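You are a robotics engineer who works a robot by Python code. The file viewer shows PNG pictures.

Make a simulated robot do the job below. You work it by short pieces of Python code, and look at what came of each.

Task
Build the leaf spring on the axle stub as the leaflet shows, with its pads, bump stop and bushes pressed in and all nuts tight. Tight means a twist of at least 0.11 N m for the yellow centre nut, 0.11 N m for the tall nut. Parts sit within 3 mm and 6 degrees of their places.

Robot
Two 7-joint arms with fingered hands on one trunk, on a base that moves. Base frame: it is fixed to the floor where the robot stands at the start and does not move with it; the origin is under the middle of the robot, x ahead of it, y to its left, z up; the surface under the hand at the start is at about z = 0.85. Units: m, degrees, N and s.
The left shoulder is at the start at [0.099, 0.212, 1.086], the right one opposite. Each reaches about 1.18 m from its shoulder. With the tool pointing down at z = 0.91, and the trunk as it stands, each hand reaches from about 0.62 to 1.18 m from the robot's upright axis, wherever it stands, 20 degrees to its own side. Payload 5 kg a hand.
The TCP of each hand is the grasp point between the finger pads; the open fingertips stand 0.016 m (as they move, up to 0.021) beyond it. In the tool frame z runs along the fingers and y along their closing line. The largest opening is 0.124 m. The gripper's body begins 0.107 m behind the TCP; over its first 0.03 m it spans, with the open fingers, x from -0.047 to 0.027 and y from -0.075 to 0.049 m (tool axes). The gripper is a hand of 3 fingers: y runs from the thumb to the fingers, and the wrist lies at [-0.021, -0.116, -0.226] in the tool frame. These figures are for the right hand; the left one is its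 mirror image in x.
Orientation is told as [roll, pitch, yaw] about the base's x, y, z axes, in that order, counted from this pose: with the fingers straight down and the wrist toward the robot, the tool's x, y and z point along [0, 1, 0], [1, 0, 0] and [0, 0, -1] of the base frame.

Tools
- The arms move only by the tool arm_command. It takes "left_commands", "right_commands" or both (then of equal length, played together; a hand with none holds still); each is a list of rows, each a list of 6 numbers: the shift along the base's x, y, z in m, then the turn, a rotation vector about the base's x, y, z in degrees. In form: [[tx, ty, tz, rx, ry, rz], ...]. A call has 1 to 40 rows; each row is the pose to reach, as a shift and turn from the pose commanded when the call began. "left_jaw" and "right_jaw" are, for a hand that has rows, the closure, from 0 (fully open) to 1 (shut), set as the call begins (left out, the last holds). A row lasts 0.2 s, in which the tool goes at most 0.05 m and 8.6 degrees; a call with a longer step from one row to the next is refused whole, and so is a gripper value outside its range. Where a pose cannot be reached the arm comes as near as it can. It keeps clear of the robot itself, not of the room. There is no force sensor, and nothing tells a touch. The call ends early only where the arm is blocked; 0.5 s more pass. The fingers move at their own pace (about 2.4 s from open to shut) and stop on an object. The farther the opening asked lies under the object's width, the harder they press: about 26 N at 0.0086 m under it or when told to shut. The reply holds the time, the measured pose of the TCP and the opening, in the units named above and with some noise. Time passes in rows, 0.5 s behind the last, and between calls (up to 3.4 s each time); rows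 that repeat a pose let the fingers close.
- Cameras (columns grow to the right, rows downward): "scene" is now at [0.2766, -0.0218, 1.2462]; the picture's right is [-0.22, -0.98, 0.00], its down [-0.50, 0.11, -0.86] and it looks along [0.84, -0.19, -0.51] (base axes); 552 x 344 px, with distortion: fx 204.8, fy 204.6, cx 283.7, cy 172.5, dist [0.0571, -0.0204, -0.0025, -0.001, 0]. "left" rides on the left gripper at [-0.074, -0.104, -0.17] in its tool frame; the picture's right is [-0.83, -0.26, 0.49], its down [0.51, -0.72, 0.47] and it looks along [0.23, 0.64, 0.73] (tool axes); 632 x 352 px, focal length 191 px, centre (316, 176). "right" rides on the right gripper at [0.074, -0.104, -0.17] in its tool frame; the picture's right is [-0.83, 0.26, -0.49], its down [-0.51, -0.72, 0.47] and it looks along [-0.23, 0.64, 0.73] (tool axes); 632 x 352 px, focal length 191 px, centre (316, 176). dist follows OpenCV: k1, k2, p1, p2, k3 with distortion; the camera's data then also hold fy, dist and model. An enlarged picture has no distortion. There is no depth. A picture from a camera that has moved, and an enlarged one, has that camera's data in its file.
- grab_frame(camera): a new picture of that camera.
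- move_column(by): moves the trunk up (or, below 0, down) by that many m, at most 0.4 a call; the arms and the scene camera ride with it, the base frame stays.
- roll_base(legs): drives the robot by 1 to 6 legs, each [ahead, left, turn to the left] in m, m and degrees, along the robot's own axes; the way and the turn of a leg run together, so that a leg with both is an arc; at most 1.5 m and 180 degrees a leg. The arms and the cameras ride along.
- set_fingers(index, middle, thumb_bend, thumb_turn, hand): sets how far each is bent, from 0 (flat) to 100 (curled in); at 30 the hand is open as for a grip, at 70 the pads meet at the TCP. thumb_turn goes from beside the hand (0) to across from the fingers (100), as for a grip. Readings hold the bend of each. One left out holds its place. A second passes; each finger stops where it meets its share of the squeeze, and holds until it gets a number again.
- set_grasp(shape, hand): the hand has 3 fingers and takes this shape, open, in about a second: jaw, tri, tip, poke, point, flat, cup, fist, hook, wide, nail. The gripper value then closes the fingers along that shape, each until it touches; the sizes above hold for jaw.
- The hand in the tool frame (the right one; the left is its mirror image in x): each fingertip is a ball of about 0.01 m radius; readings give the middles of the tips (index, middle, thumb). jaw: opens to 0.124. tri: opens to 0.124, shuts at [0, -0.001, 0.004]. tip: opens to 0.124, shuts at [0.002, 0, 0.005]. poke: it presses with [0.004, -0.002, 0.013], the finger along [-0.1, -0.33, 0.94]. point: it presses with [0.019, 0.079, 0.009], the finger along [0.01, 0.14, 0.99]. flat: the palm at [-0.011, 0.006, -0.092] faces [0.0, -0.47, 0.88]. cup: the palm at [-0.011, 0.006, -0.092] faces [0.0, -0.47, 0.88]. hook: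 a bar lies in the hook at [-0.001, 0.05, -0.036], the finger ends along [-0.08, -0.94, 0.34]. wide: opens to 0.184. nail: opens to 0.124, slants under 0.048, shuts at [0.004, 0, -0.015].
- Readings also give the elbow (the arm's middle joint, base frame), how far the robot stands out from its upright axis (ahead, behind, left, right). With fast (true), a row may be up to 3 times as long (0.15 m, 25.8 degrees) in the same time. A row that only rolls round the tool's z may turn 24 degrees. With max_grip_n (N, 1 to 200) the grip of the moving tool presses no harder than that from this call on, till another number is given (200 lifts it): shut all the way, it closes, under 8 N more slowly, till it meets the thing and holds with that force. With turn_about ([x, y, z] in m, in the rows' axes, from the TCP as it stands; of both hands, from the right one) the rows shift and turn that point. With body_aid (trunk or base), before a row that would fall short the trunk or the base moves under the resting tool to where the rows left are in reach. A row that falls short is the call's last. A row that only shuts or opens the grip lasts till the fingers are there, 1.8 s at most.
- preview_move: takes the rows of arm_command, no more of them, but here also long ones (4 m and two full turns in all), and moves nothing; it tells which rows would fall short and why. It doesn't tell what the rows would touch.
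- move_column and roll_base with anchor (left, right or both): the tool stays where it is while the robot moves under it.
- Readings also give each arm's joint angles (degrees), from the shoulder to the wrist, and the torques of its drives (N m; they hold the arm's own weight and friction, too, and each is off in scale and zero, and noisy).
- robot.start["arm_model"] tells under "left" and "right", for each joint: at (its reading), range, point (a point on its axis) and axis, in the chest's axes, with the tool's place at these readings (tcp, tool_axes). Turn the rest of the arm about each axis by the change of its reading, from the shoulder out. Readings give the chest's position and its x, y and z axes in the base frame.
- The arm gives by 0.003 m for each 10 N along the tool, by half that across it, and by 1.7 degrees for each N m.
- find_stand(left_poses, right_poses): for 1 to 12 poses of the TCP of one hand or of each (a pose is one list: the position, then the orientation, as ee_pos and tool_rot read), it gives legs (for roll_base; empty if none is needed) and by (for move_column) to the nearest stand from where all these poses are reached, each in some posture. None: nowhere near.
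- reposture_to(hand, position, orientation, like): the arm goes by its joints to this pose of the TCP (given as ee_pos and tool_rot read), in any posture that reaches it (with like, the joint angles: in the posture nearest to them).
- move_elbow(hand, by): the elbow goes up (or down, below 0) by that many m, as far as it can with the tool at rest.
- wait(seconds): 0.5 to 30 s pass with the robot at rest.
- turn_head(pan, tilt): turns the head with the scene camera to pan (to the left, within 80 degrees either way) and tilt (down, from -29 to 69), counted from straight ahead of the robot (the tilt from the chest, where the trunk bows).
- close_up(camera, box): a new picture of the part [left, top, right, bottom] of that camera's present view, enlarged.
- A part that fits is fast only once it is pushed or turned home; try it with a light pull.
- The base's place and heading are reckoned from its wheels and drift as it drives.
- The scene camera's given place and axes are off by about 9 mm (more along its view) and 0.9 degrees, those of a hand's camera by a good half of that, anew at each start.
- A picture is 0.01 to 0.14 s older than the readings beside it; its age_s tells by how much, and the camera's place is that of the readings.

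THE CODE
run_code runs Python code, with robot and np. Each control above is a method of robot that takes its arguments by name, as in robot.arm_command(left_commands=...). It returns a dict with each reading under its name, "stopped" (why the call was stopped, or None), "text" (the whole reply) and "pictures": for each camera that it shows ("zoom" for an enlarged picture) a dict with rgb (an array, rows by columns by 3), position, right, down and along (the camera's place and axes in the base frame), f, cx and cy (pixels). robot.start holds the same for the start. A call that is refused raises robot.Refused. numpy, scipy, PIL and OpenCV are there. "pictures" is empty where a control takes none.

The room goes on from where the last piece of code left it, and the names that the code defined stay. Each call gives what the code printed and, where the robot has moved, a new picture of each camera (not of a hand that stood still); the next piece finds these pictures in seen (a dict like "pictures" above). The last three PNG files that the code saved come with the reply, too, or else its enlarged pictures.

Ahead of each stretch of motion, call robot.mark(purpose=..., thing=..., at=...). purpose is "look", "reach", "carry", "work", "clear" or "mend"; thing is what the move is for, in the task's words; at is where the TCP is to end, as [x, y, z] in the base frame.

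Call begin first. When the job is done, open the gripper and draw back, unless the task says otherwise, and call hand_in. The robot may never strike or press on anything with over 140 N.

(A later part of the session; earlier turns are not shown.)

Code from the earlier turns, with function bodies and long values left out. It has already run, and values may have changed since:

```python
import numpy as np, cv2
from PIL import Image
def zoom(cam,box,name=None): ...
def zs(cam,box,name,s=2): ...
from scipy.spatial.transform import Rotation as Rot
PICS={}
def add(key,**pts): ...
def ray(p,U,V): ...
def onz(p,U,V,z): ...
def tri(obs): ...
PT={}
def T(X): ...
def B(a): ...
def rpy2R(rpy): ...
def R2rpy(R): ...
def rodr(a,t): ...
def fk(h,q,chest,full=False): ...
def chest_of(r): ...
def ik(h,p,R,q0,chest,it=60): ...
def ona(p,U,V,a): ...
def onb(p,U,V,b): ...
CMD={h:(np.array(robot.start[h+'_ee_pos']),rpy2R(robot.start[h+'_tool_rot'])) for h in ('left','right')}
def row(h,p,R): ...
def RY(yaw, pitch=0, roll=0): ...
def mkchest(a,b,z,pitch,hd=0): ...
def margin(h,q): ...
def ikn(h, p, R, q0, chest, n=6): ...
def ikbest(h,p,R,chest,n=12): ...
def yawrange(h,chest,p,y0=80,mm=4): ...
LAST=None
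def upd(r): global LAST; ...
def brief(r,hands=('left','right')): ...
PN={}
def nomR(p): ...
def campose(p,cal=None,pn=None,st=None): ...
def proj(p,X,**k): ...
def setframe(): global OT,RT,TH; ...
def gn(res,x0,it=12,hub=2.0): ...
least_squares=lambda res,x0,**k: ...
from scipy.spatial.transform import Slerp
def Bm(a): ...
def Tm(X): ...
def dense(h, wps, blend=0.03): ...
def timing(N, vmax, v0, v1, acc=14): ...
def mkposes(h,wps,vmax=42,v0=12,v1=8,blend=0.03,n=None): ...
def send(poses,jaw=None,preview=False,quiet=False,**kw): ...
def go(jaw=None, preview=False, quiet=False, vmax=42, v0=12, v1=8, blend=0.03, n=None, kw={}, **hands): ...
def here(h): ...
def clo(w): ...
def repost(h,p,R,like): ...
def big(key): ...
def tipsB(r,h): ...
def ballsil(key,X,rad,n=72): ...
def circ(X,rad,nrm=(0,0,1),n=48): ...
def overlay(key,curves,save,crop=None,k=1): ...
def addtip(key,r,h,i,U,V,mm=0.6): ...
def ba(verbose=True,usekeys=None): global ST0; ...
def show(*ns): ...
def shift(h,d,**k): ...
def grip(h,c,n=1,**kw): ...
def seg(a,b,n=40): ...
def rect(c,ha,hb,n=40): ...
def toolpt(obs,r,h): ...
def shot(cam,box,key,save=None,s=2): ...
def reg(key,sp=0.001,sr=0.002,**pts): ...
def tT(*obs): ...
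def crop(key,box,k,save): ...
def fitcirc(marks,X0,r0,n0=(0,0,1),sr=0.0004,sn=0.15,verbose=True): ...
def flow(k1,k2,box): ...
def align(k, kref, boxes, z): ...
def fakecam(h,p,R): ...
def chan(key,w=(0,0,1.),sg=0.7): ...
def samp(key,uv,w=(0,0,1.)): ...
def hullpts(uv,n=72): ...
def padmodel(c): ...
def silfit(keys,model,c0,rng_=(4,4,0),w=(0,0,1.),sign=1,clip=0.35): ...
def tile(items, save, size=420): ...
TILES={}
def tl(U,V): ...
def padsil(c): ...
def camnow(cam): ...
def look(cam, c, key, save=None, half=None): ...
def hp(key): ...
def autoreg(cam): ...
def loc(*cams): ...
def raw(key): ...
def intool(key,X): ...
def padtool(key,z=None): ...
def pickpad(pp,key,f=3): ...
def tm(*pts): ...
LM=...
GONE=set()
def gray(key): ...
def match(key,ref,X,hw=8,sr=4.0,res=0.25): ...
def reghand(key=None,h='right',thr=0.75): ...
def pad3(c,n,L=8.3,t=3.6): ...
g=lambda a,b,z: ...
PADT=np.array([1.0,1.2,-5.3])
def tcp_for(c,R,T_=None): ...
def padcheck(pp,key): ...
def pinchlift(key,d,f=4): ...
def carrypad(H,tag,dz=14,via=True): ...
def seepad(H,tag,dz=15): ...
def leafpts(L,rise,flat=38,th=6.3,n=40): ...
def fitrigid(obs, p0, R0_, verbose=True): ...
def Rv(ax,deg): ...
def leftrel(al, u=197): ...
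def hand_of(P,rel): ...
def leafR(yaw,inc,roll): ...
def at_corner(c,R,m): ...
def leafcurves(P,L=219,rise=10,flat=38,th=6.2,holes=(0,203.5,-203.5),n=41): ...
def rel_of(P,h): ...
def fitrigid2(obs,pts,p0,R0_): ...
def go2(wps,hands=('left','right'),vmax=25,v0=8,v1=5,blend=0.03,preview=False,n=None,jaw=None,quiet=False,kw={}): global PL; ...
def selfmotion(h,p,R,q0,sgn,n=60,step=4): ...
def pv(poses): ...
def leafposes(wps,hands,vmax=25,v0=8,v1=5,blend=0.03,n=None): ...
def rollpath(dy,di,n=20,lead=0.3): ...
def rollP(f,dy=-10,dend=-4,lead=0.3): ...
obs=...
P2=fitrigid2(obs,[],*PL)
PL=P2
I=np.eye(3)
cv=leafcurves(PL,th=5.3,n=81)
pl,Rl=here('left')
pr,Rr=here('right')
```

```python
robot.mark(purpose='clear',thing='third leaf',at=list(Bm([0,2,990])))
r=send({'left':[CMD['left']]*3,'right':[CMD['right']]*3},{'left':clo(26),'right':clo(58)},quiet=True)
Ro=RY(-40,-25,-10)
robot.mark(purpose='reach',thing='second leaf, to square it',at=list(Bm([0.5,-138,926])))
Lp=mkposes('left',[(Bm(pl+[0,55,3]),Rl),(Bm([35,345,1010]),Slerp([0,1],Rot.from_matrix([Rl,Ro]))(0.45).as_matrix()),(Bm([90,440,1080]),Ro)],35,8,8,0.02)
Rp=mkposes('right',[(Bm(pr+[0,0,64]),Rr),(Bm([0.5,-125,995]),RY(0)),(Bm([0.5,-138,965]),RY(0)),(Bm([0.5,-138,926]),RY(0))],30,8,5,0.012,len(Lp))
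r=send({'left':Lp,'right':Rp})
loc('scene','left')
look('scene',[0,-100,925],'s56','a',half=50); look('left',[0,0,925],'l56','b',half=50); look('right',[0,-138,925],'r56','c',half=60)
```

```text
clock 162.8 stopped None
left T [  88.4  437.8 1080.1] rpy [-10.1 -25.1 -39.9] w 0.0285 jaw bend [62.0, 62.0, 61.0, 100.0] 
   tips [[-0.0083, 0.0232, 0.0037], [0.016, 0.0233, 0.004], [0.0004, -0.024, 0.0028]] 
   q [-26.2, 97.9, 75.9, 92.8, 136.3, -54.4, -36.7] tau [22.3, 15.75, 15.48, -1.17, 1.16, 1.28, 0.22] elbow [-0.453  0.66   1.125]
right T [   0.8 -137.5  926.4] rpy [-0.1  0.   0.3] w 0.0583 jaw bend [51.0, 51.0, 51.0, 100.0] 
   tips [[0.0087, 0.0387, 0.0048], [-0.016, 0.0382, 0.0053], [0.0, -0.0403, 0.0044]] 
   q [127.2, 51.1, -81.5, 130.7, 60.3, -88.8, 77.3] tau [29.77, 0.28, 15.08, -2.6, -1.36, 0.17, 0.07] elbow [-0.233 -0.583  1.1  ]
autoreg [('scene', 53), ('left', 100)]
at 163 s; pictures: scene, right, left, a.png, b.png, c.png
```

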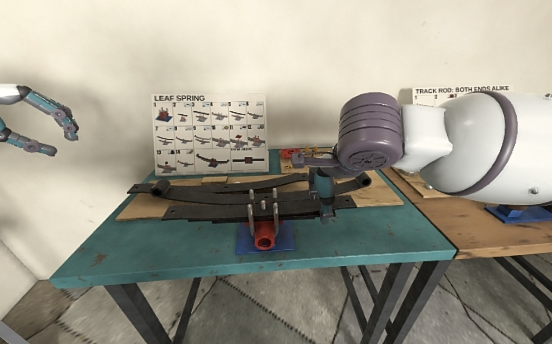

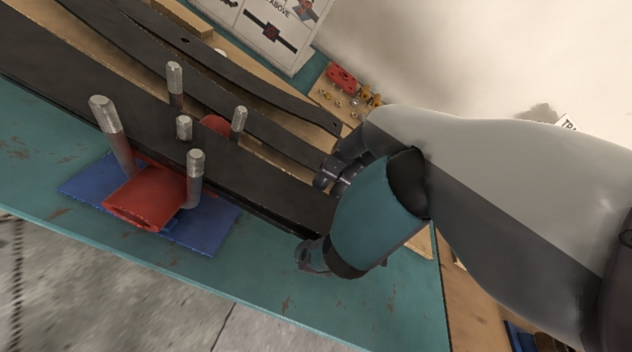

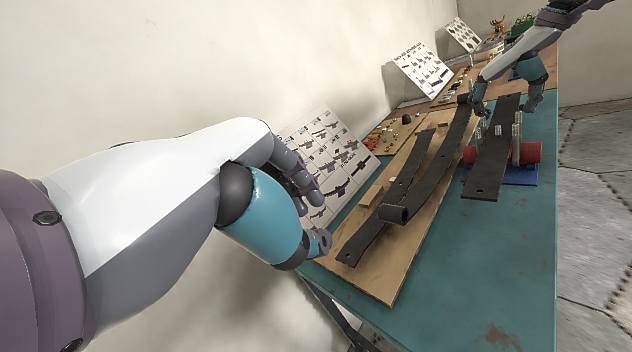

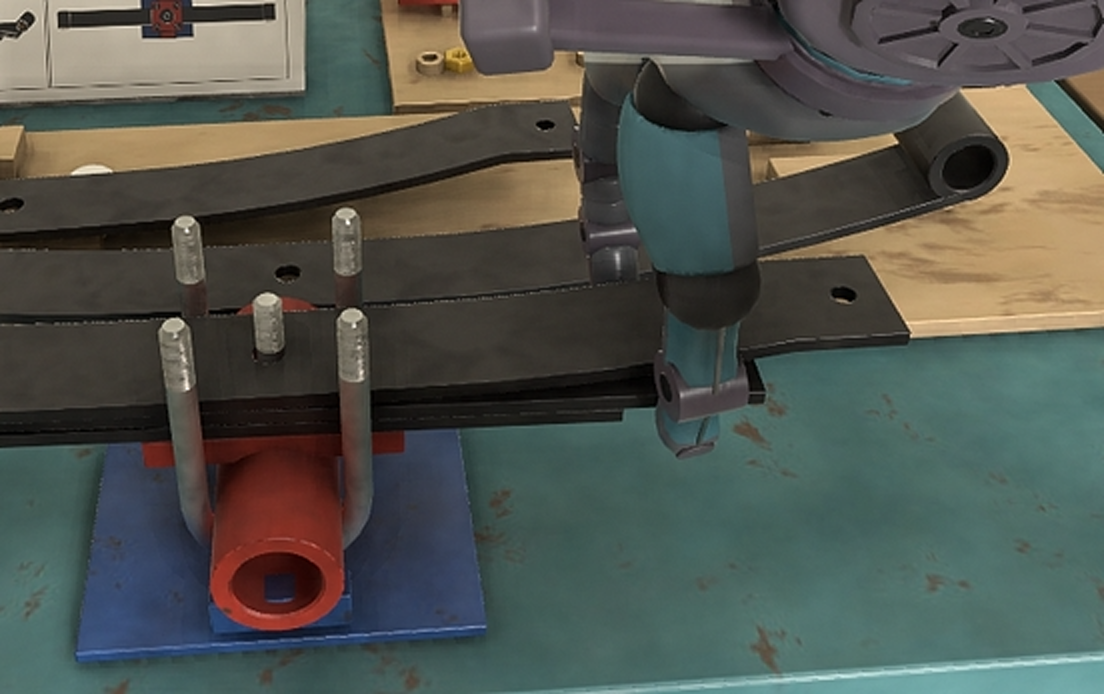

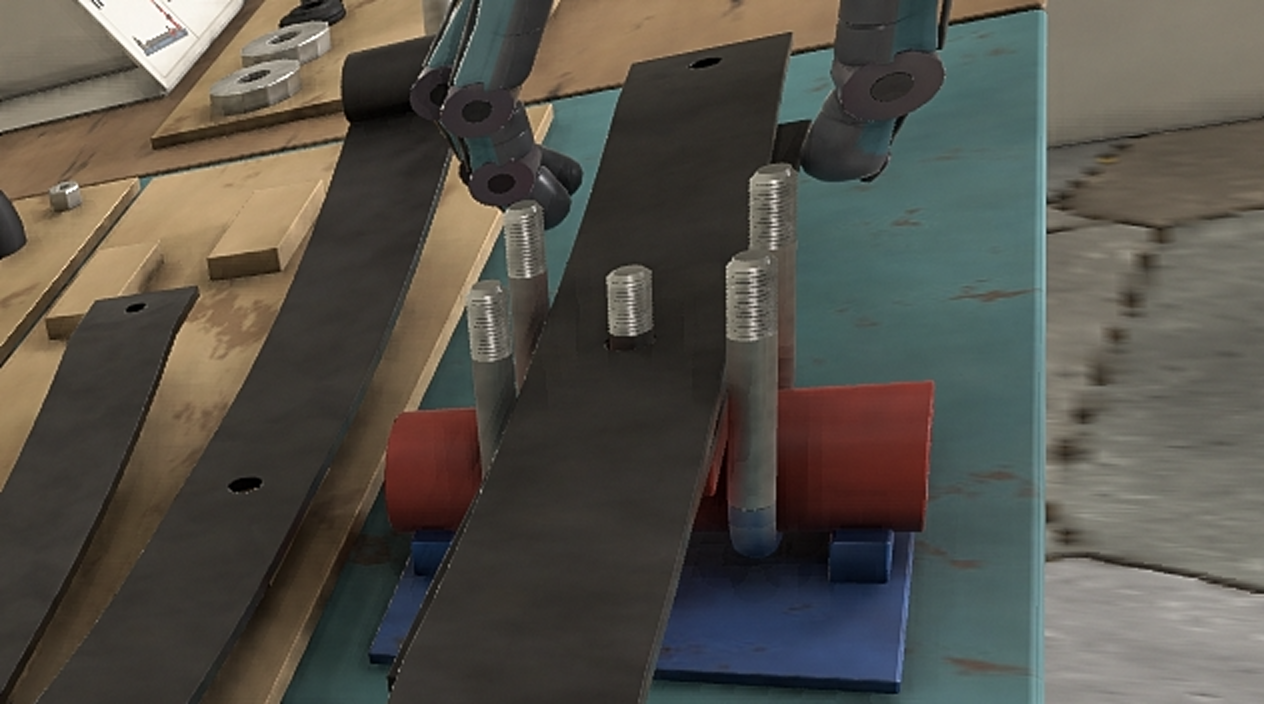

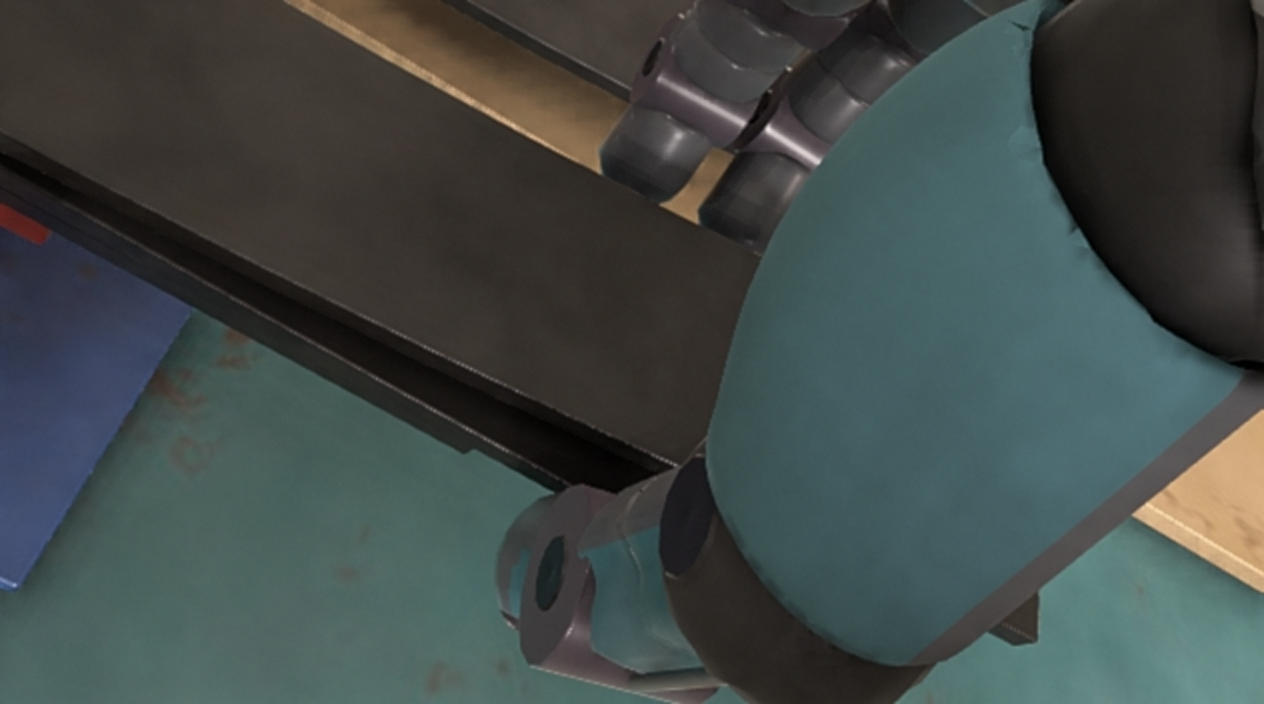

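```python
robot.mark(purpose='work',thing='second leaf, square it with the stack',at=list(Bm([0.5,-138,926])))
r=grip('right',clo(41),n=3)
loc('scene','left')
look('scene',[0,-100,925],'s57','a',half=50); look('left',[0,60,925],'l57','b',half=62); look('right',[0,-138,925],'r57','c',half=60)
```

```text
clock 164.7 stopped None
right T [   1.4 -137.7  926.8] rpy [-0.1 -0.1  0.3] w 0.0417 jaw bend [57.0, 57.0, 56.0, 100.0] 
   tips [[0.0082, 0.029, 0.0053], [-0.0156, 0.03, 0.0048], [-0.0001, -0.0345, 0.0033]] 
   q [127.2, 51.1, -81.5, 130.7, 60.3, -88.8, 77.3] tau [30.8, -1.25, 15.38, -1.63, -0.77, 0.19, 0.13] elbow [-0.233 -0.583  1.1  ]
autoreg [('scene', 53), ('left', 113)]
at 165 s; pictures: scene, right, a.png, b.png, c.png
```

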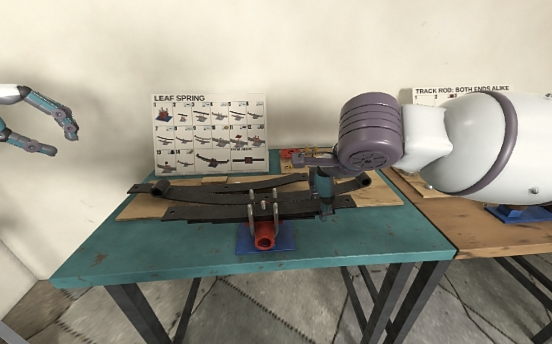

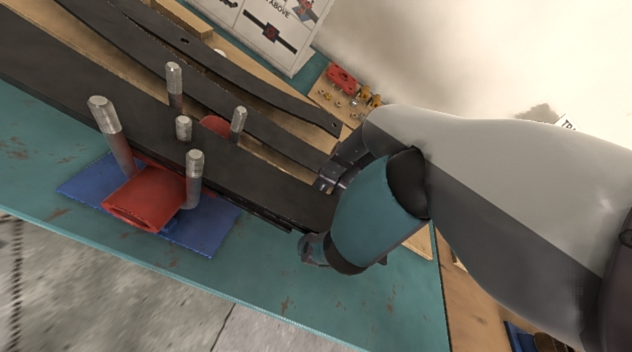

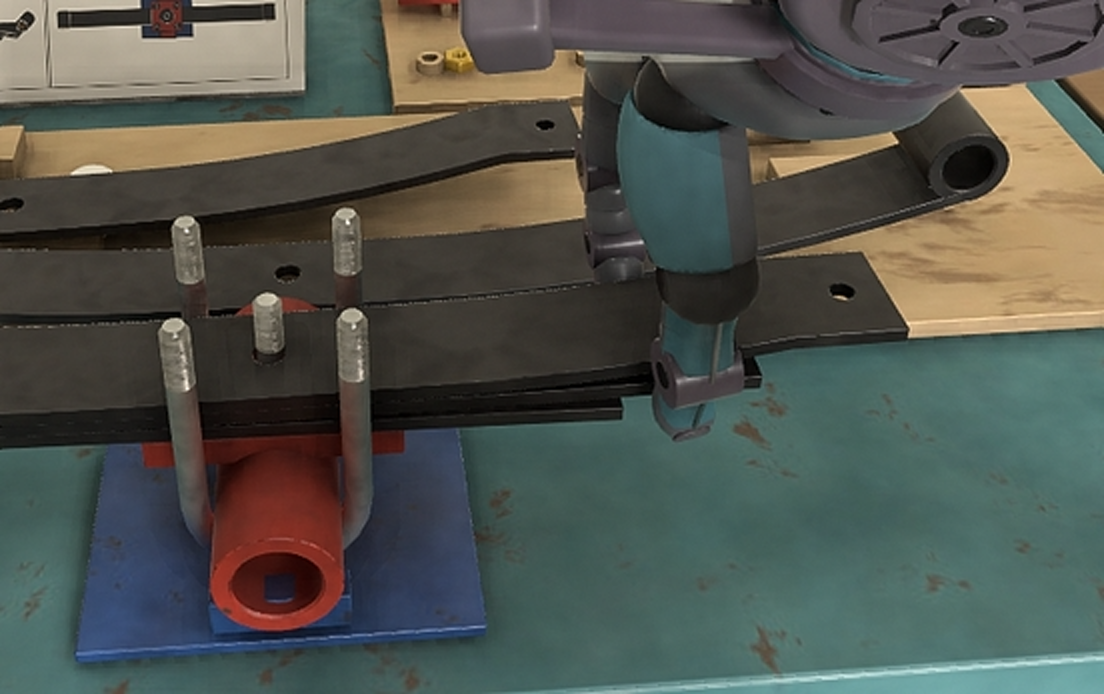

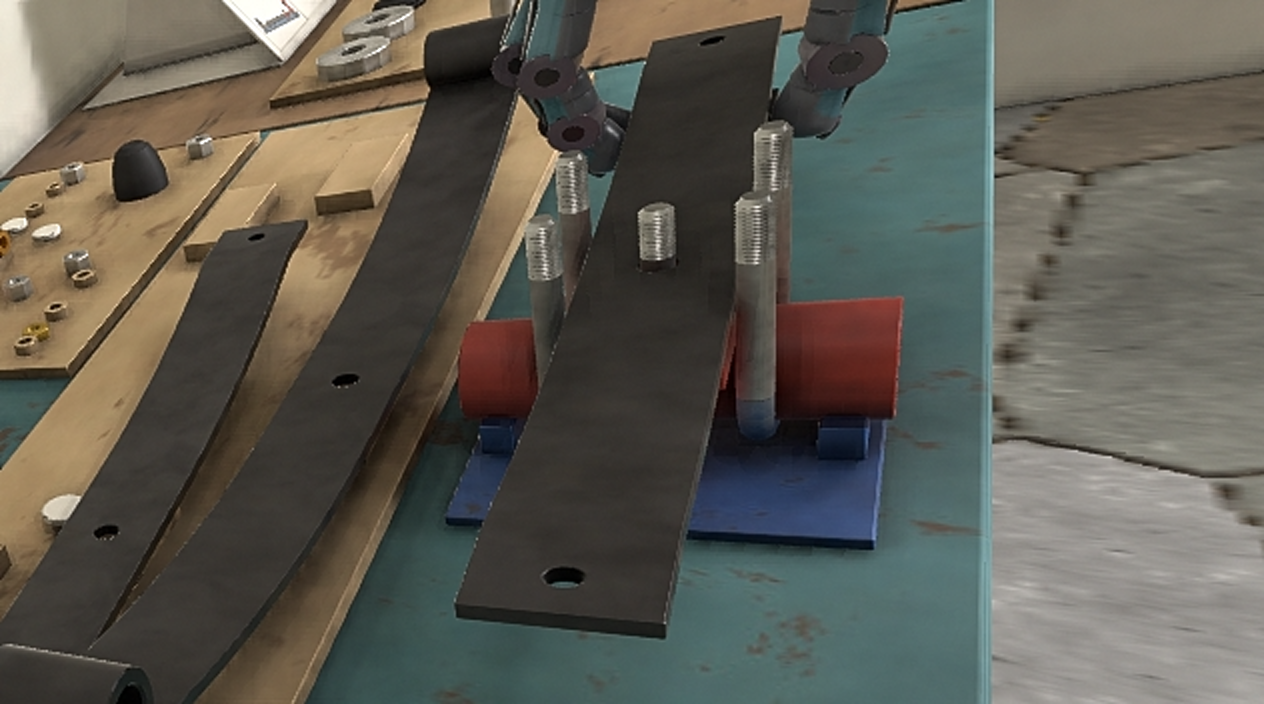

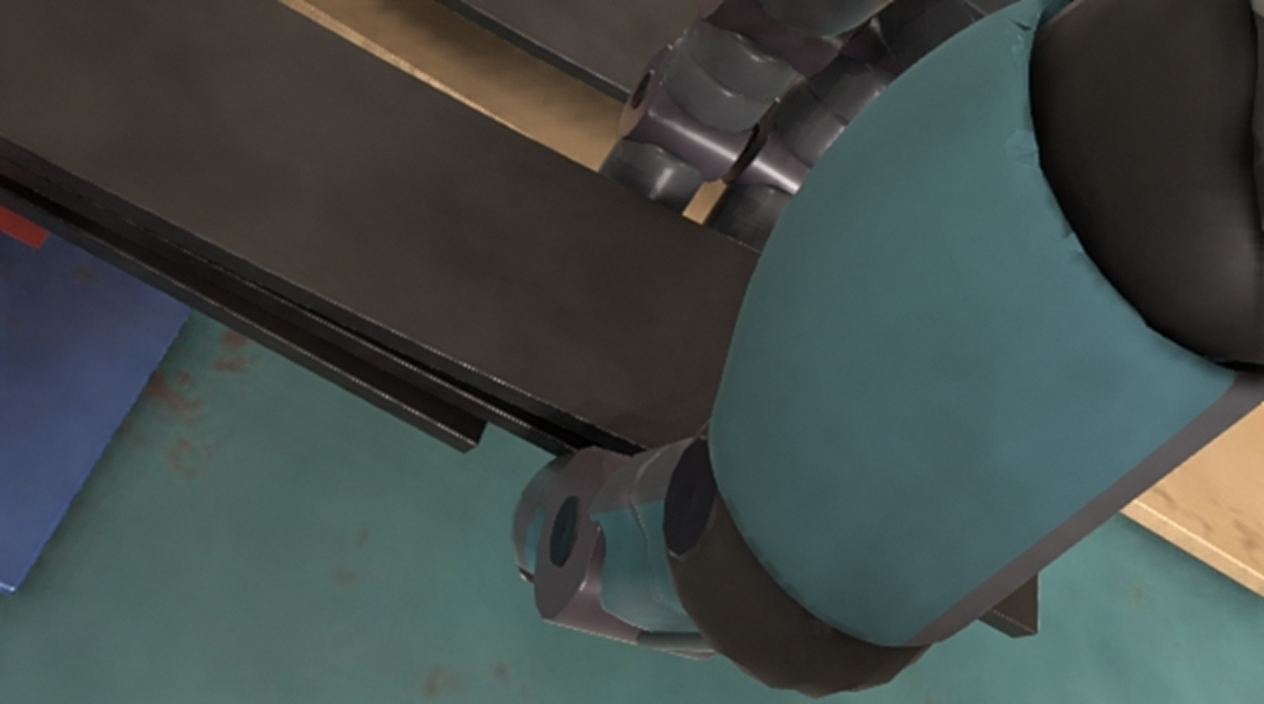

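```python
print('L1 corner',tT(('s57',622,407),('r57',475,441)), Tm(onz('s57',622,407,0.9162)).round(1))
print('L2 corner',Tm(onz('s57',760,375,0.9237)).round(1))
look('scene',[0,200,938],'s57b'); look('left',[0,200,938],'l57b'); look('scene',[0,-200,938],'s57c'); look('left',[0,-200,938],'l57c')
tile([('s57b',[0,203,939],25,[]),('l57b',[0,203,939],25,[]),('s57c',[0,-203,939],25,[]),('l57c',[0,-203,939],25,[])],'a',size=390)
```

```text
L1 corner (array([ -23. , -120. ,  915.7]), [0.06, 0.06]) [ -23.5 -119.9  916.2]
L2 corner [ -19.7 -168.5  923.7]
at 165 s; pictures: a.png
```

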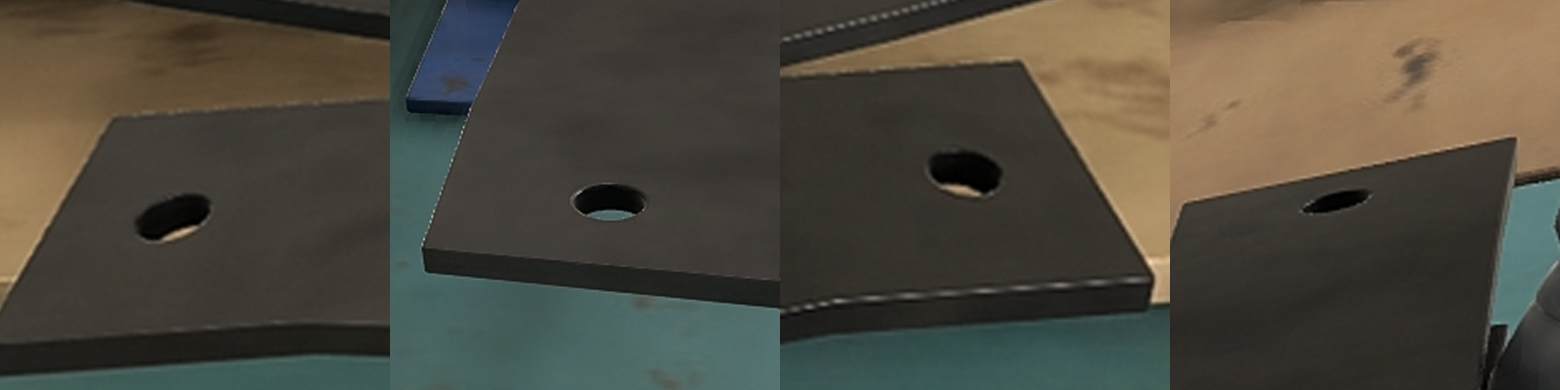

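```python
H3L,e1=tT(tl(173,217),tl(609,201)); H3R,e2=tT(tl(964,173),tl(1335,200)); print(H3L,e1,H3R,e2)
for k in ('P4','P5','P6'): print(k,Tm(PT[k]).round(1))
GONE|={'P1','P2','P3'}
print(PADT, {k:list(v) for k,v in LM.items()})
robot.mark(purpose='clear',thing='second leaf',at=list(Bm([0,-150,990])))
grip('right',clo(56),n=2,quiet=True)
p,R=here('right'); P4=Tm(PT['P4']); tg=tcp_for(P4,RY(0)); print(tg)
robot.mark(purpose='reach',thing='pad',at=list(Bm(tg)))
r=go(right=[(p+[0,0,50],R),([110,-190,1010],R),([300,-245,975],R)],vmax=42,v0=10,v1=20,blend=0.025,quiet=True)
r=upd(robot.set_grasp(shape='nail',hand='right'))
r=go(right=[(tg+[-20,3,55],R),(tg+[0,0,22],R)],vmax=25,v0=10,v1=5,n=9,jaw={'right':clo(27)})
loc('scene','left'); c,e=padcheck(P4,'r58')
look('scene',P4,'s58'); look('left',P4,'l58')
tile([(k,P4,30,[padsil(c)]) for k in ('s58','l58','r58')],'a')
```

```text
[ -3.5 204.3 938.9] [0.4, 0.4] [   4.  -202.9  939.2] [0.1, 0.1]
P4 [ 390.4 -261.3  865.3]
P5 [ 430.8 -285.7  865.5]
P6 [ 477.3 -321.   865.4]
[ 1.   1.2 -5.3] {'r14': ['HFL', 'HBL', 'HFR', 'HBR', 'Y', 'N1', 'R1', 'R2', 'R3'], 'r3_tray': ['HFL', 'HBL', 'HFR', 'HBR', 'Y', 'N1', 'N2', 'R1', 'R2', 'R3', 'R4', 'P4', 'P5', 'P6'], 'r2_tray': ['N4', 'R4', 'R5', 'N2', 'N1', 'P4', 'P5', 'P6'], 'r20': ['N1', 'N2', 'R3']}
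[ 389.2218 -262.3233  860.0364]
clock 172.4 stopped None
right T [ 391.  -261.   883.6] rpy [-0.  -0.1  0.3] w 0.028 nail bend [72.0, 93.0, 50.0, 100.0] 
   tips [[0.0048, 0.0218, -0.0148], [-0.0125, -0.0043, -0.0573], [0.0031, -0.0266, -0.0168]] 
   q [123.7, 31.8, -81.3, 60.6, 66.3, -62.7, 31.0] tau [47.7, 0.6, 15.1, 1.41, -0.48, 1.11, 0.13] elbow [-0.132 -0.458  1.072]
autoreg [('scene', 48), ('left', 131)]
hand reg 10 pts, res 1.8 true TCP [ 390.3 -261.1  881.1] read [ 391.  -261.   883.6] cmd [ 389.2 -262.3  882. ]
pad [ 390.92 -261.07  865.34] 0.53 hand should move [ -0.6  -1.  -21. ]
at 172 s; pictures: scene, right, a.png
```

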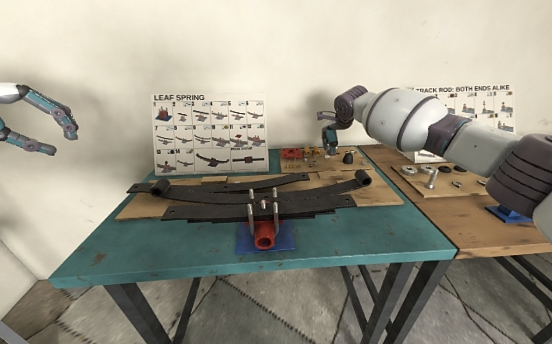

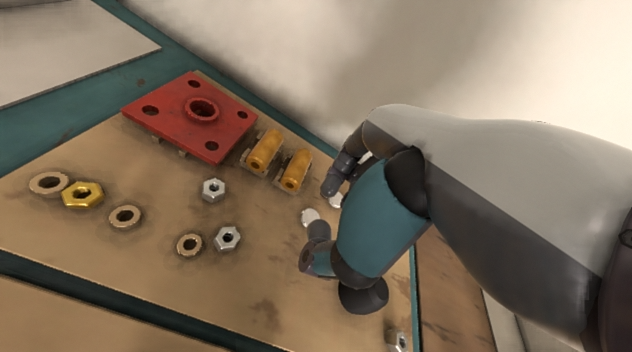

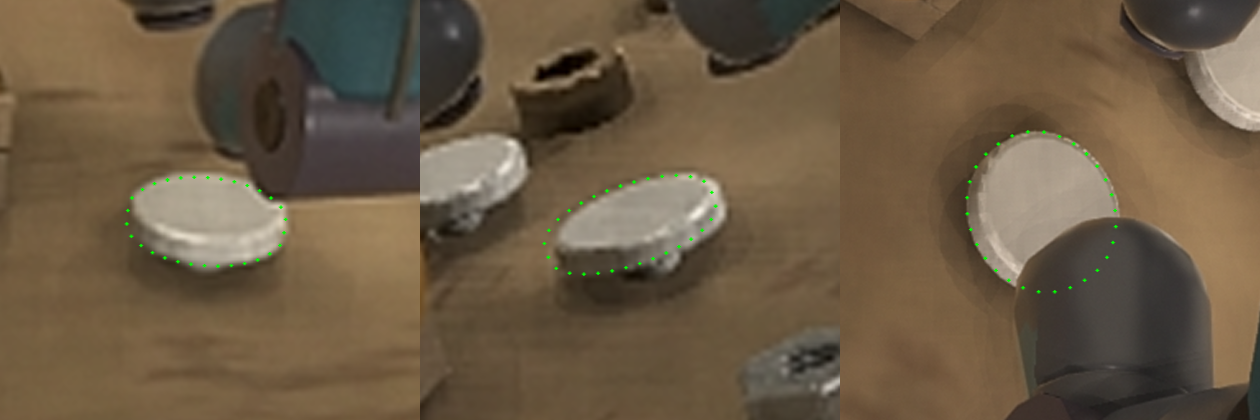

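```python
shift('right',e,vmax=8,v0=6,v1=3,quiet=True)
c,e=padcheck(P4,'r59'); loc('scene','left'); look('scene',P4,'s59'); look('left',P4,'l59')
tile([(k,P4,25,[padsil(c)]) for k in ('s59','l59','r59')],'a')
```

```text
hand reg 9 pts, res 1.6 true TCP [ 386.  -262.   859.8] read [ 388.4 -263.   861.3] cmd [ 388.7 -263.3  861. ]
pad [ 391.37 -261.97  865.34] 0.56 hand should move [ 4.2 -0.9  0.3]
autoreg [('scene', 54), ('left', 129)]
at 173 s; pictures: scene, right, a.png
```

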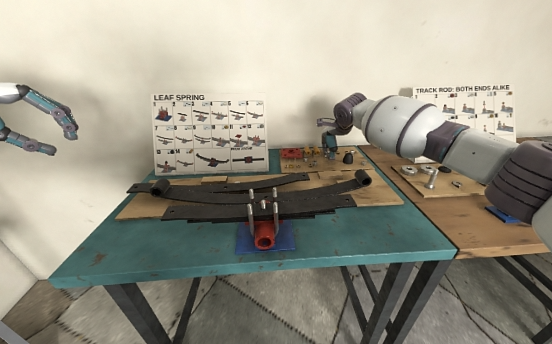

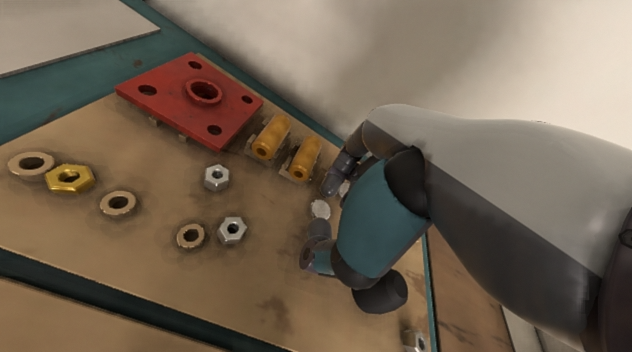

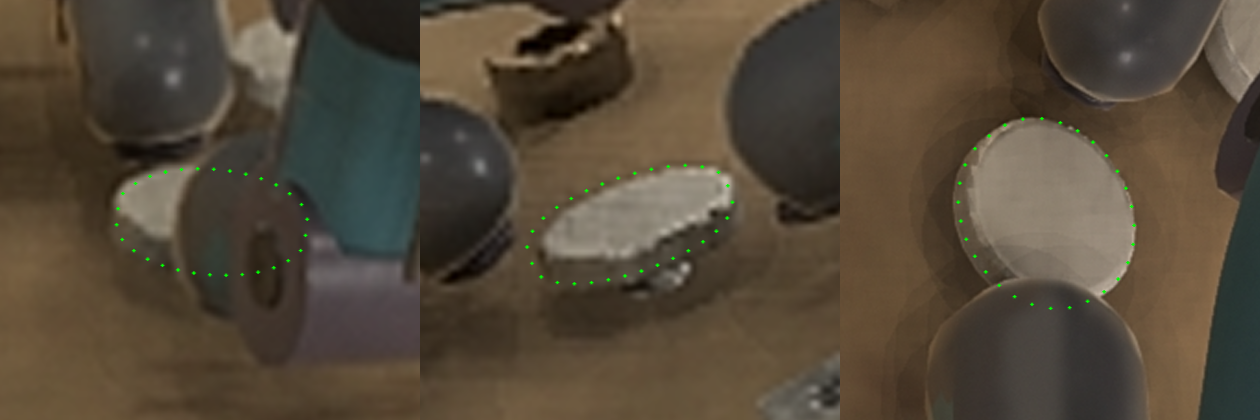

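```python
ks=[k for k,p in PICS.items() if 'tcp' in p and p['pose'].startswith('right') and Tm(p['tcp'][0])[2]<866 and Tm(p['tcp'][0])[0]>300]
for k in ks: print(k,PICS[k]['pose'],Tm(PICS[k]['tcp'][0]).round(1),(PICS[k]['tips']*1000).round(1)[[0,2]].tolist())
```

```text
r21 right@61.6 [ 340.5 -235.4  863.4] [[5.0, 18.8, -13.6], [2.6, -21.2, -16.9]]
r32a right@89.9 [ 337.8 -269.6  859.5] [[4.6, 20.3, -14.5], [3.0, -21.2, -17.9]]
r32b right@91.3 [ 336.6 -270.4  859.6] [[6.7, 12.5, -15.6], [2.9, -15.1, -17.8]]
wright97.8 right@97.8 [ 336.7 -272.1  861.7] [[3.9, 24.0, -15.2], [3.1, -24.1, -16.9]]
r36 right@97.8 [ 336.7 -272.1  861.7] [[3.9, 24.0, -15.2], [3.1, -24.1, -16.9]]
r37b right@100.0 [ 336.1 -271.9  861.9] [[5.1, 16.6, -13.7], [1.8, -20.3, -17.7]]
wright173.5 right@173.5 [ 388.4 -263.   861.3] [[4.2, 22.6, -13.6], [3.0, -24.5, -15.6]]
r59 right@173.5 [ 388.4 -263.   861.3] [[4.2, 22.6, -13.6], [3.0, -24.5, -15.6]]
at 173 s; pictures: none, as the robot has not moved
```

```python
def toolpt(k,v):
    t,R=PICS[k]['tcp']; return t+R@(np.array(v,float)/1000)
def tooltile(keys,v=(1,1.2,-5.3),hw=25,size=390,save='a'):
    ims=[]; 
    sav={k:PN.pop(PICS[k]['pose'],None) for k in keys}
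    tile([(k,Tm(toolpt(k,v)),hw,[padsil(Tm(toolpt(k,v)))]) for k in keys],save,size=size)
    for k,x in sav.items():
        if x is not None: PN[PICS[k]['pose']]=x
tooltile(['r21','r36','r37b','r59'])
```

```text
at 173 s; pictures: a.png
```

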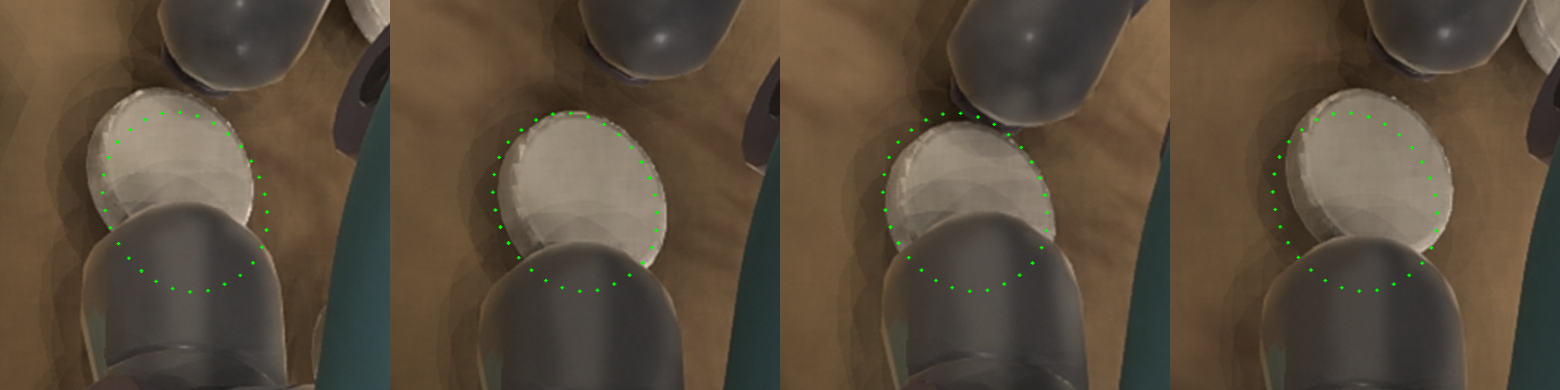

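```python
DEST=H3R+[0,0,5]
pinchlift('r60',[2.9,-0.3,0.2])
```

```text
r60b pad in tool [ 2.84  0.46 -4.6 ] 0.44 width 0.0117
r60c pad in tool [ 1.71 -1.5  -4.6 ] 0.41 width 0.0116
autoreg [('left', 123)]
clock 176.7 stopped None
right T [ 391.7 -263.6  873.6] rpy [-0.1  0.   0.3] w 0.0116 nail bend [73.0, 98.0, 50.0, 100.0] 
   tips [[0.006, 0.0151, -0.0135], [-0.0127, -0.0053, -0.0665], [0.0025, -0.0207, -0.0161]] 
   q [123.2, 31.7, -81.9, 60.1, 66.3, -61.7, 31.0] tau [47.54, -0.58, 14.55, 2.13, -0.36, 0.96, 0.06] elbow [-0.133 -0.457  1.068]
at 177 s; pictures: scene, right, a.png
```

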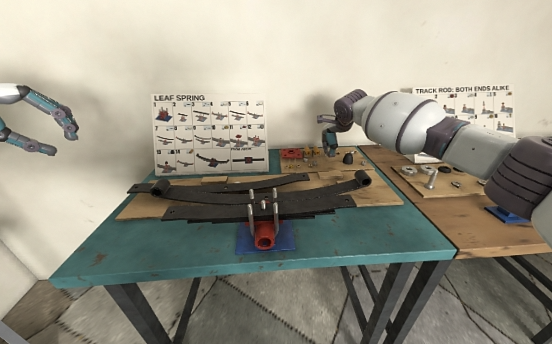

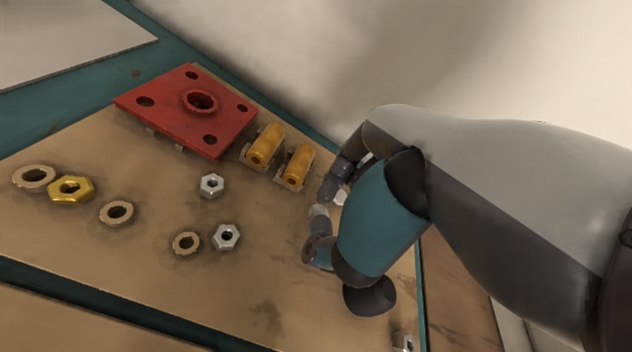

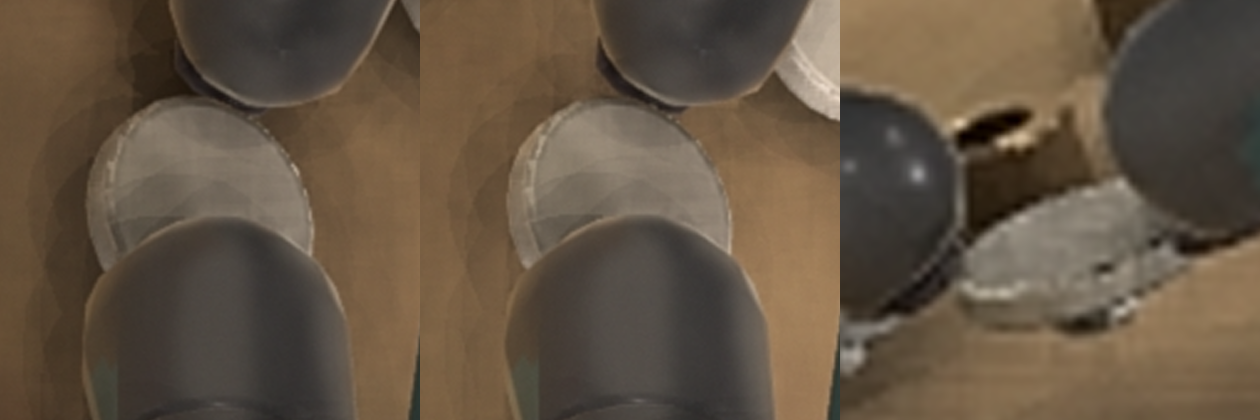

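```python
print([k for k in PICS if k.startswith('r3') or k.startswith('r2')])
tooltile(['r37b','r37c','r60b','r60c'],v=(0.5,0,-4.6),hw=20)
```

```text
['r2_tray', 'r2_thumb', 'r2_fing', 'r3', 'r3_tray', 'r20', 'r21', 'r22', 'r23', 'r23w', 'r24', 'r29', 'r22_raw', 'r30', 'r31', 'r31w', 'r30_raw', 'r32', 'r32a', 'r32b', 'r32c', 'r21_raw', 'r32_raw', 'r32a_raw', 'r34', 'r35', 'r36', 'r37b', 'r37c', 'r37l', 'r38', 'r39']
at 177 s; pictures: a.png
```

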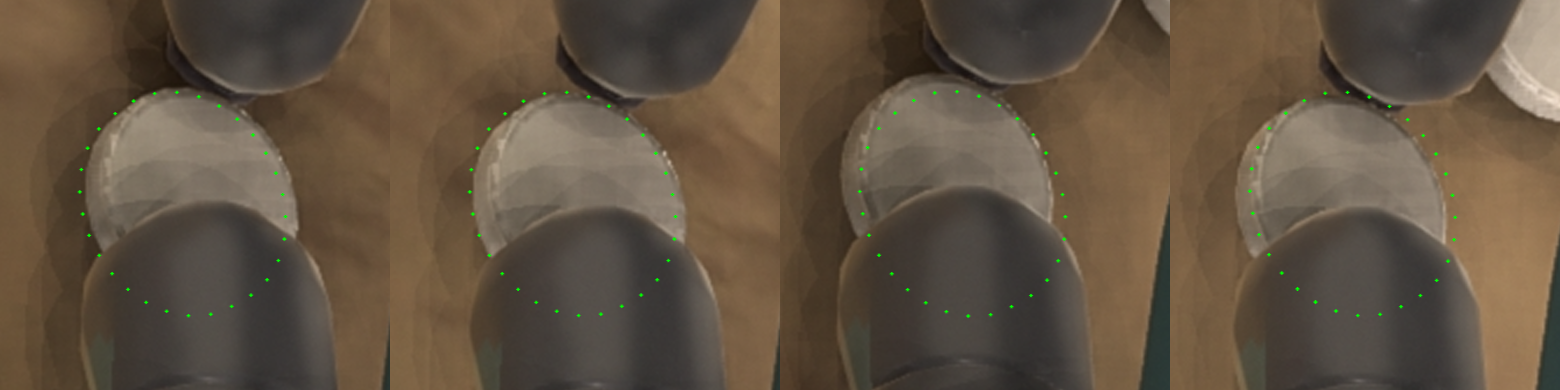

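```python
def rawtile(keys,box=(300,190,345,235),size=390,save='a'):
    ims=[]
    for k in keys:
        p=PICS[k]; im=p['rgb']
        # map native right-camera pixels to this zoom by direction
        c=camnow('right'); 
        t,R=p['tcp']; Rc=np.c_[p['right'],p['down'],p['along']]
        ims.append(cv2.resize(im,(size,size),interpolation=cv2.INTER_CUBIC) if im.shape[0]==im.shape[1] else im)
    Image.fromarray(np.hstack(ims)).save(save+'.png')
a_,b_=PICS['r60b']['rgb'],PICS['r60c']['rgb']; print(a_.shape,b_.shape)
c_,d_=PICS['r37b']['rgb'],PICS['r37c']['rgb']
def an(a,b):
    g=lambda x:x[...,2].astype(float)/x[...,2].mean()*100
    return np.clip(np.dstack([g(a),g(b),g(b)]),0,255).astype(np.uint8)
Image.fromarray(cv2.resize(np.hstack([an(a_,b_),an(c_,d_)]),None,fx=2,fy=2,interpolation=cv2.INTER_CUBIC)).save('a.png')
```

```text
(352, 632, 3) (352, 632, 3)
at 177 s; pictures: none, as the robot has not moved
```

View a.png

```text
The path a.png is not an absolute path, it should start with `/`. Maybe you meant /a.png?
```

```python
Image.fromarray(cv2.resize(np.hstack([an(a_,b_)[:,140:492],an(c_,d_)[:,140:492]]),None,fx=2,fy=2,interpolation=cv2.INTER_CUBIC)).save('a.png')
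```

```text
at 177 s; pictures: a.png
```

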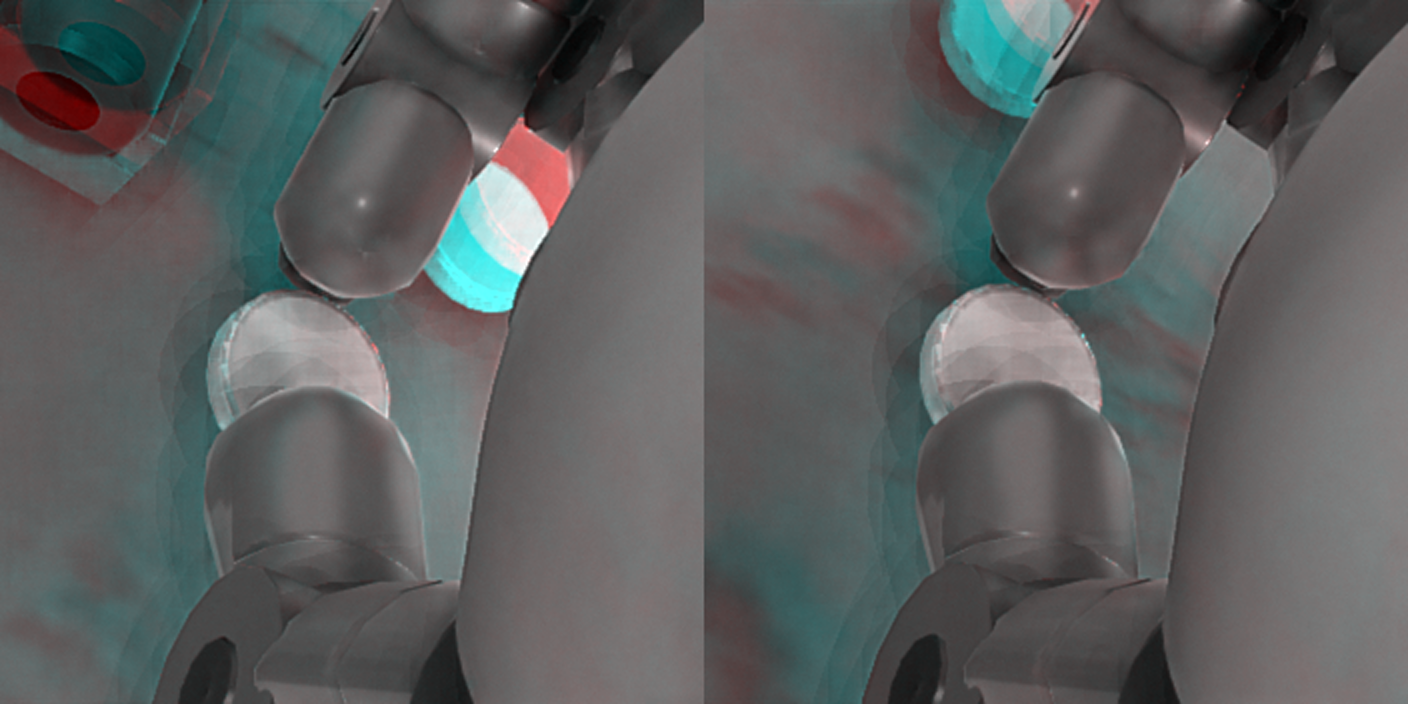

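```python
c=carrypad(H3R,'61')
```

```text
clock 180.3 stopped None
right T [   2.9 -204.7  949.4] rpy [0.  0.  0.2] w 0.0116 nail bend [73.0, 98.0, 50.0, 100.0] 
   tips [[0.006, 0.0151, -0.0135], [-0.0127, -0.0053, -0.0665], [0.0025, -0.0207, -0.0161]] 
   q [128.2, 59.5, -79.7, 130.6, 64.0, -85.7, 69.7] tau [28.93, -1.01, 15.17, -2.82, -1.01, 0.3, -0.03] elbow [-0.289 -0.628  1.104]
autoreg [('scene', 71), ('left', 121)]
r61 pad in tool [ 0.75 -2.2  -4.6 ] 0.47 width 0.0116
pad [   0.95 -203.95  953.85] 0.33 minus hole [-3.  -1.  14.6]
at 180 s; pictures: scene, right, a.png
```

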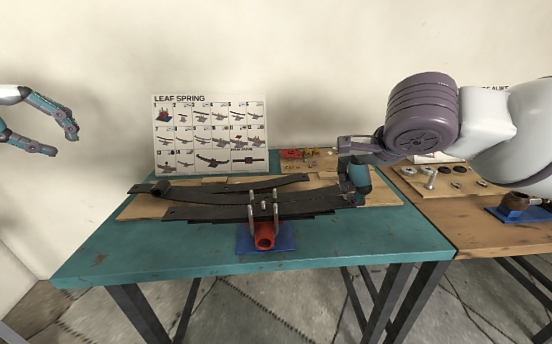

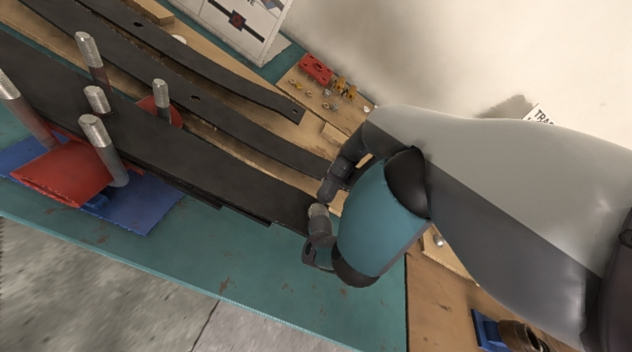

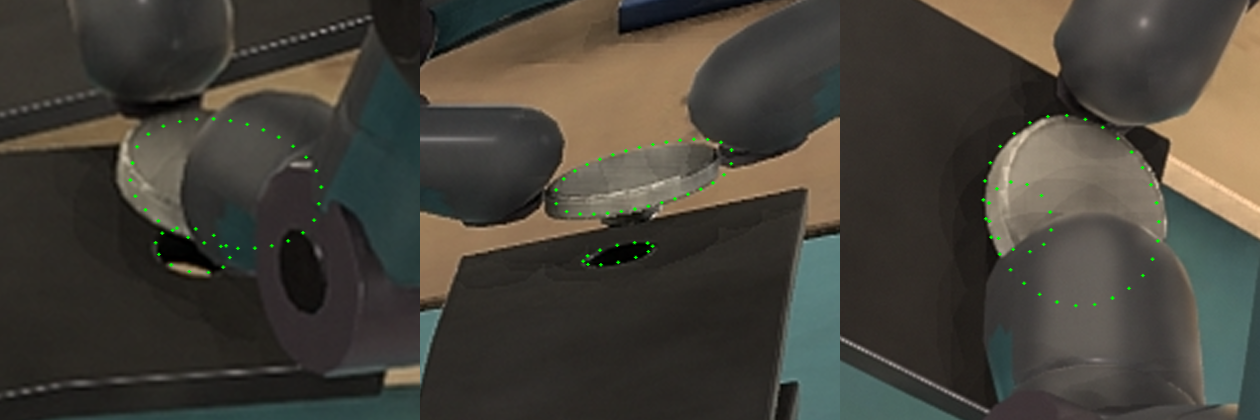

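```python
def nudge(c,ds):
    # ds: {tile index:(du,dv)} observed minus drawn, in tile pixels
    A=[];b=[]
    for i,d in ds.items():
        k,u,kk,size=TILES[i]; J=np.array([proj(k,Bm(np.array(c)+e))-proj(k,Bm(c)) for e in np.eye(3)]).T*kk
        for j in range(2):
            if d[j] is not None: A.append(J[j]); b.append(d[j])
    A=np.array(A); x=np.linalg.solve(A.T@A+0.3*np.eye(3),A.T@np.array(b,float)); print('nudge',x.round(2),'res',(A@x-b).round(1)); return np.array(c)+x
c=nudge(c,{0:(-12,-6),1:(-8,2)}); print(c,(c-H3R).round(2))
peg=lambda c:circ(Bm(c-[0,0,8.2]),.0033,n=12)
tile([(k+'61',(c+H3R)/2,20,[padsil(c),peg(c),circ(Bm(H3R),.0044,n=12)]) for k in 'sl'],'a',size=600)
```

```text
nudge [0.88 1.2  0.32] res [ 0.1 -0.1  0.1  0.1]
[   1.8334 -202.7455  954.1688] [-2.17  0.15 14.97]
at 180 s; pictures: a.png
```

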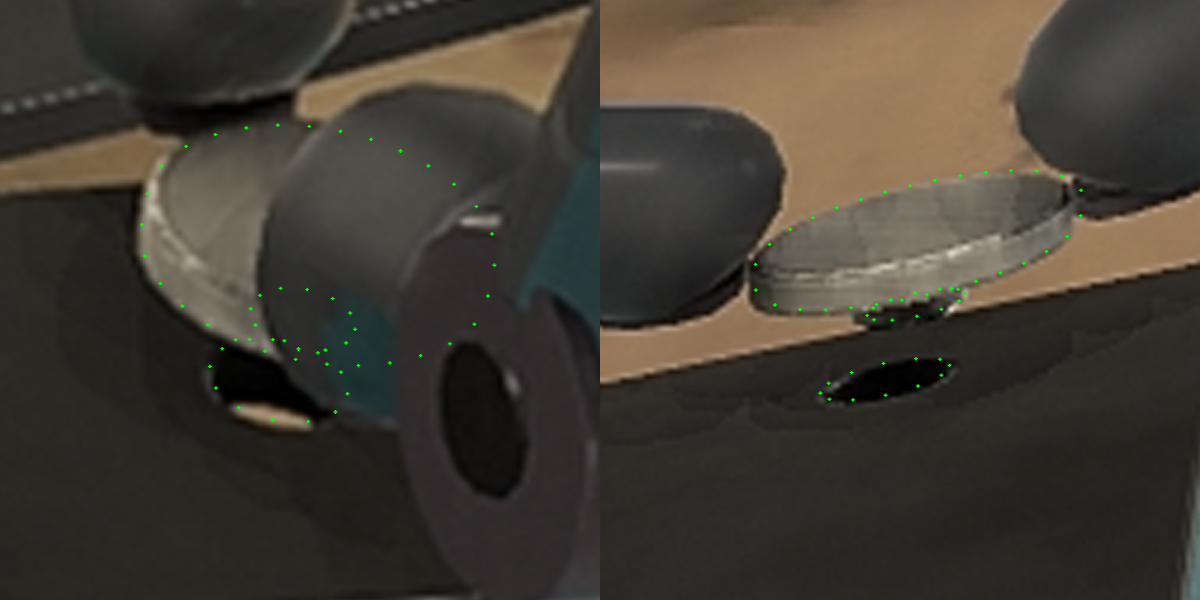

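```python
def see2(H,c,tag,hw=20):
    loc('scene','left'); look('scene',c,'s'+tag); look('left',c,'l'+tag); look('right',c,'r'+tag)
    tile([(k+tag,(c+H)/2,hw,[padsil(c),circ(Bm(H),.0044,n=12)]) for k in 'sl']+[('r'+tag,c,hw,[])],'a',size=520)
d=np.array([2.0,-0.1,-5.3]); shift('right',d,n=2,quiet=True); brief(LAST,['right']); c=c+d; see2(H3R,c,'62')
```

```text
clock 181.0 stopped None
right T [   6.4 -205.9  943.6] rpy [-0.1  0.1  0.2] w 0.0116 nail bend [73.0, 98.0, 50.0, 100.0] 
   tips [[0.006, 0.0151, -0.0135], [-0.0127, -0.0053, -0.0665], [0.0025, -0.0207, -0.0161]] 
   q [127.7, 59.5, -79.9, 130.4, 63.4, -85.4, 69.7] tau [27.28, -0.64, 15.03, -3.21, -1.09, 0.51, 0.12] elbow [-0.288 -0.63   1.101]
autoreg [('scene', 68), ('left', 120)]
at 181 s; pictures: scene, right, a.png
```

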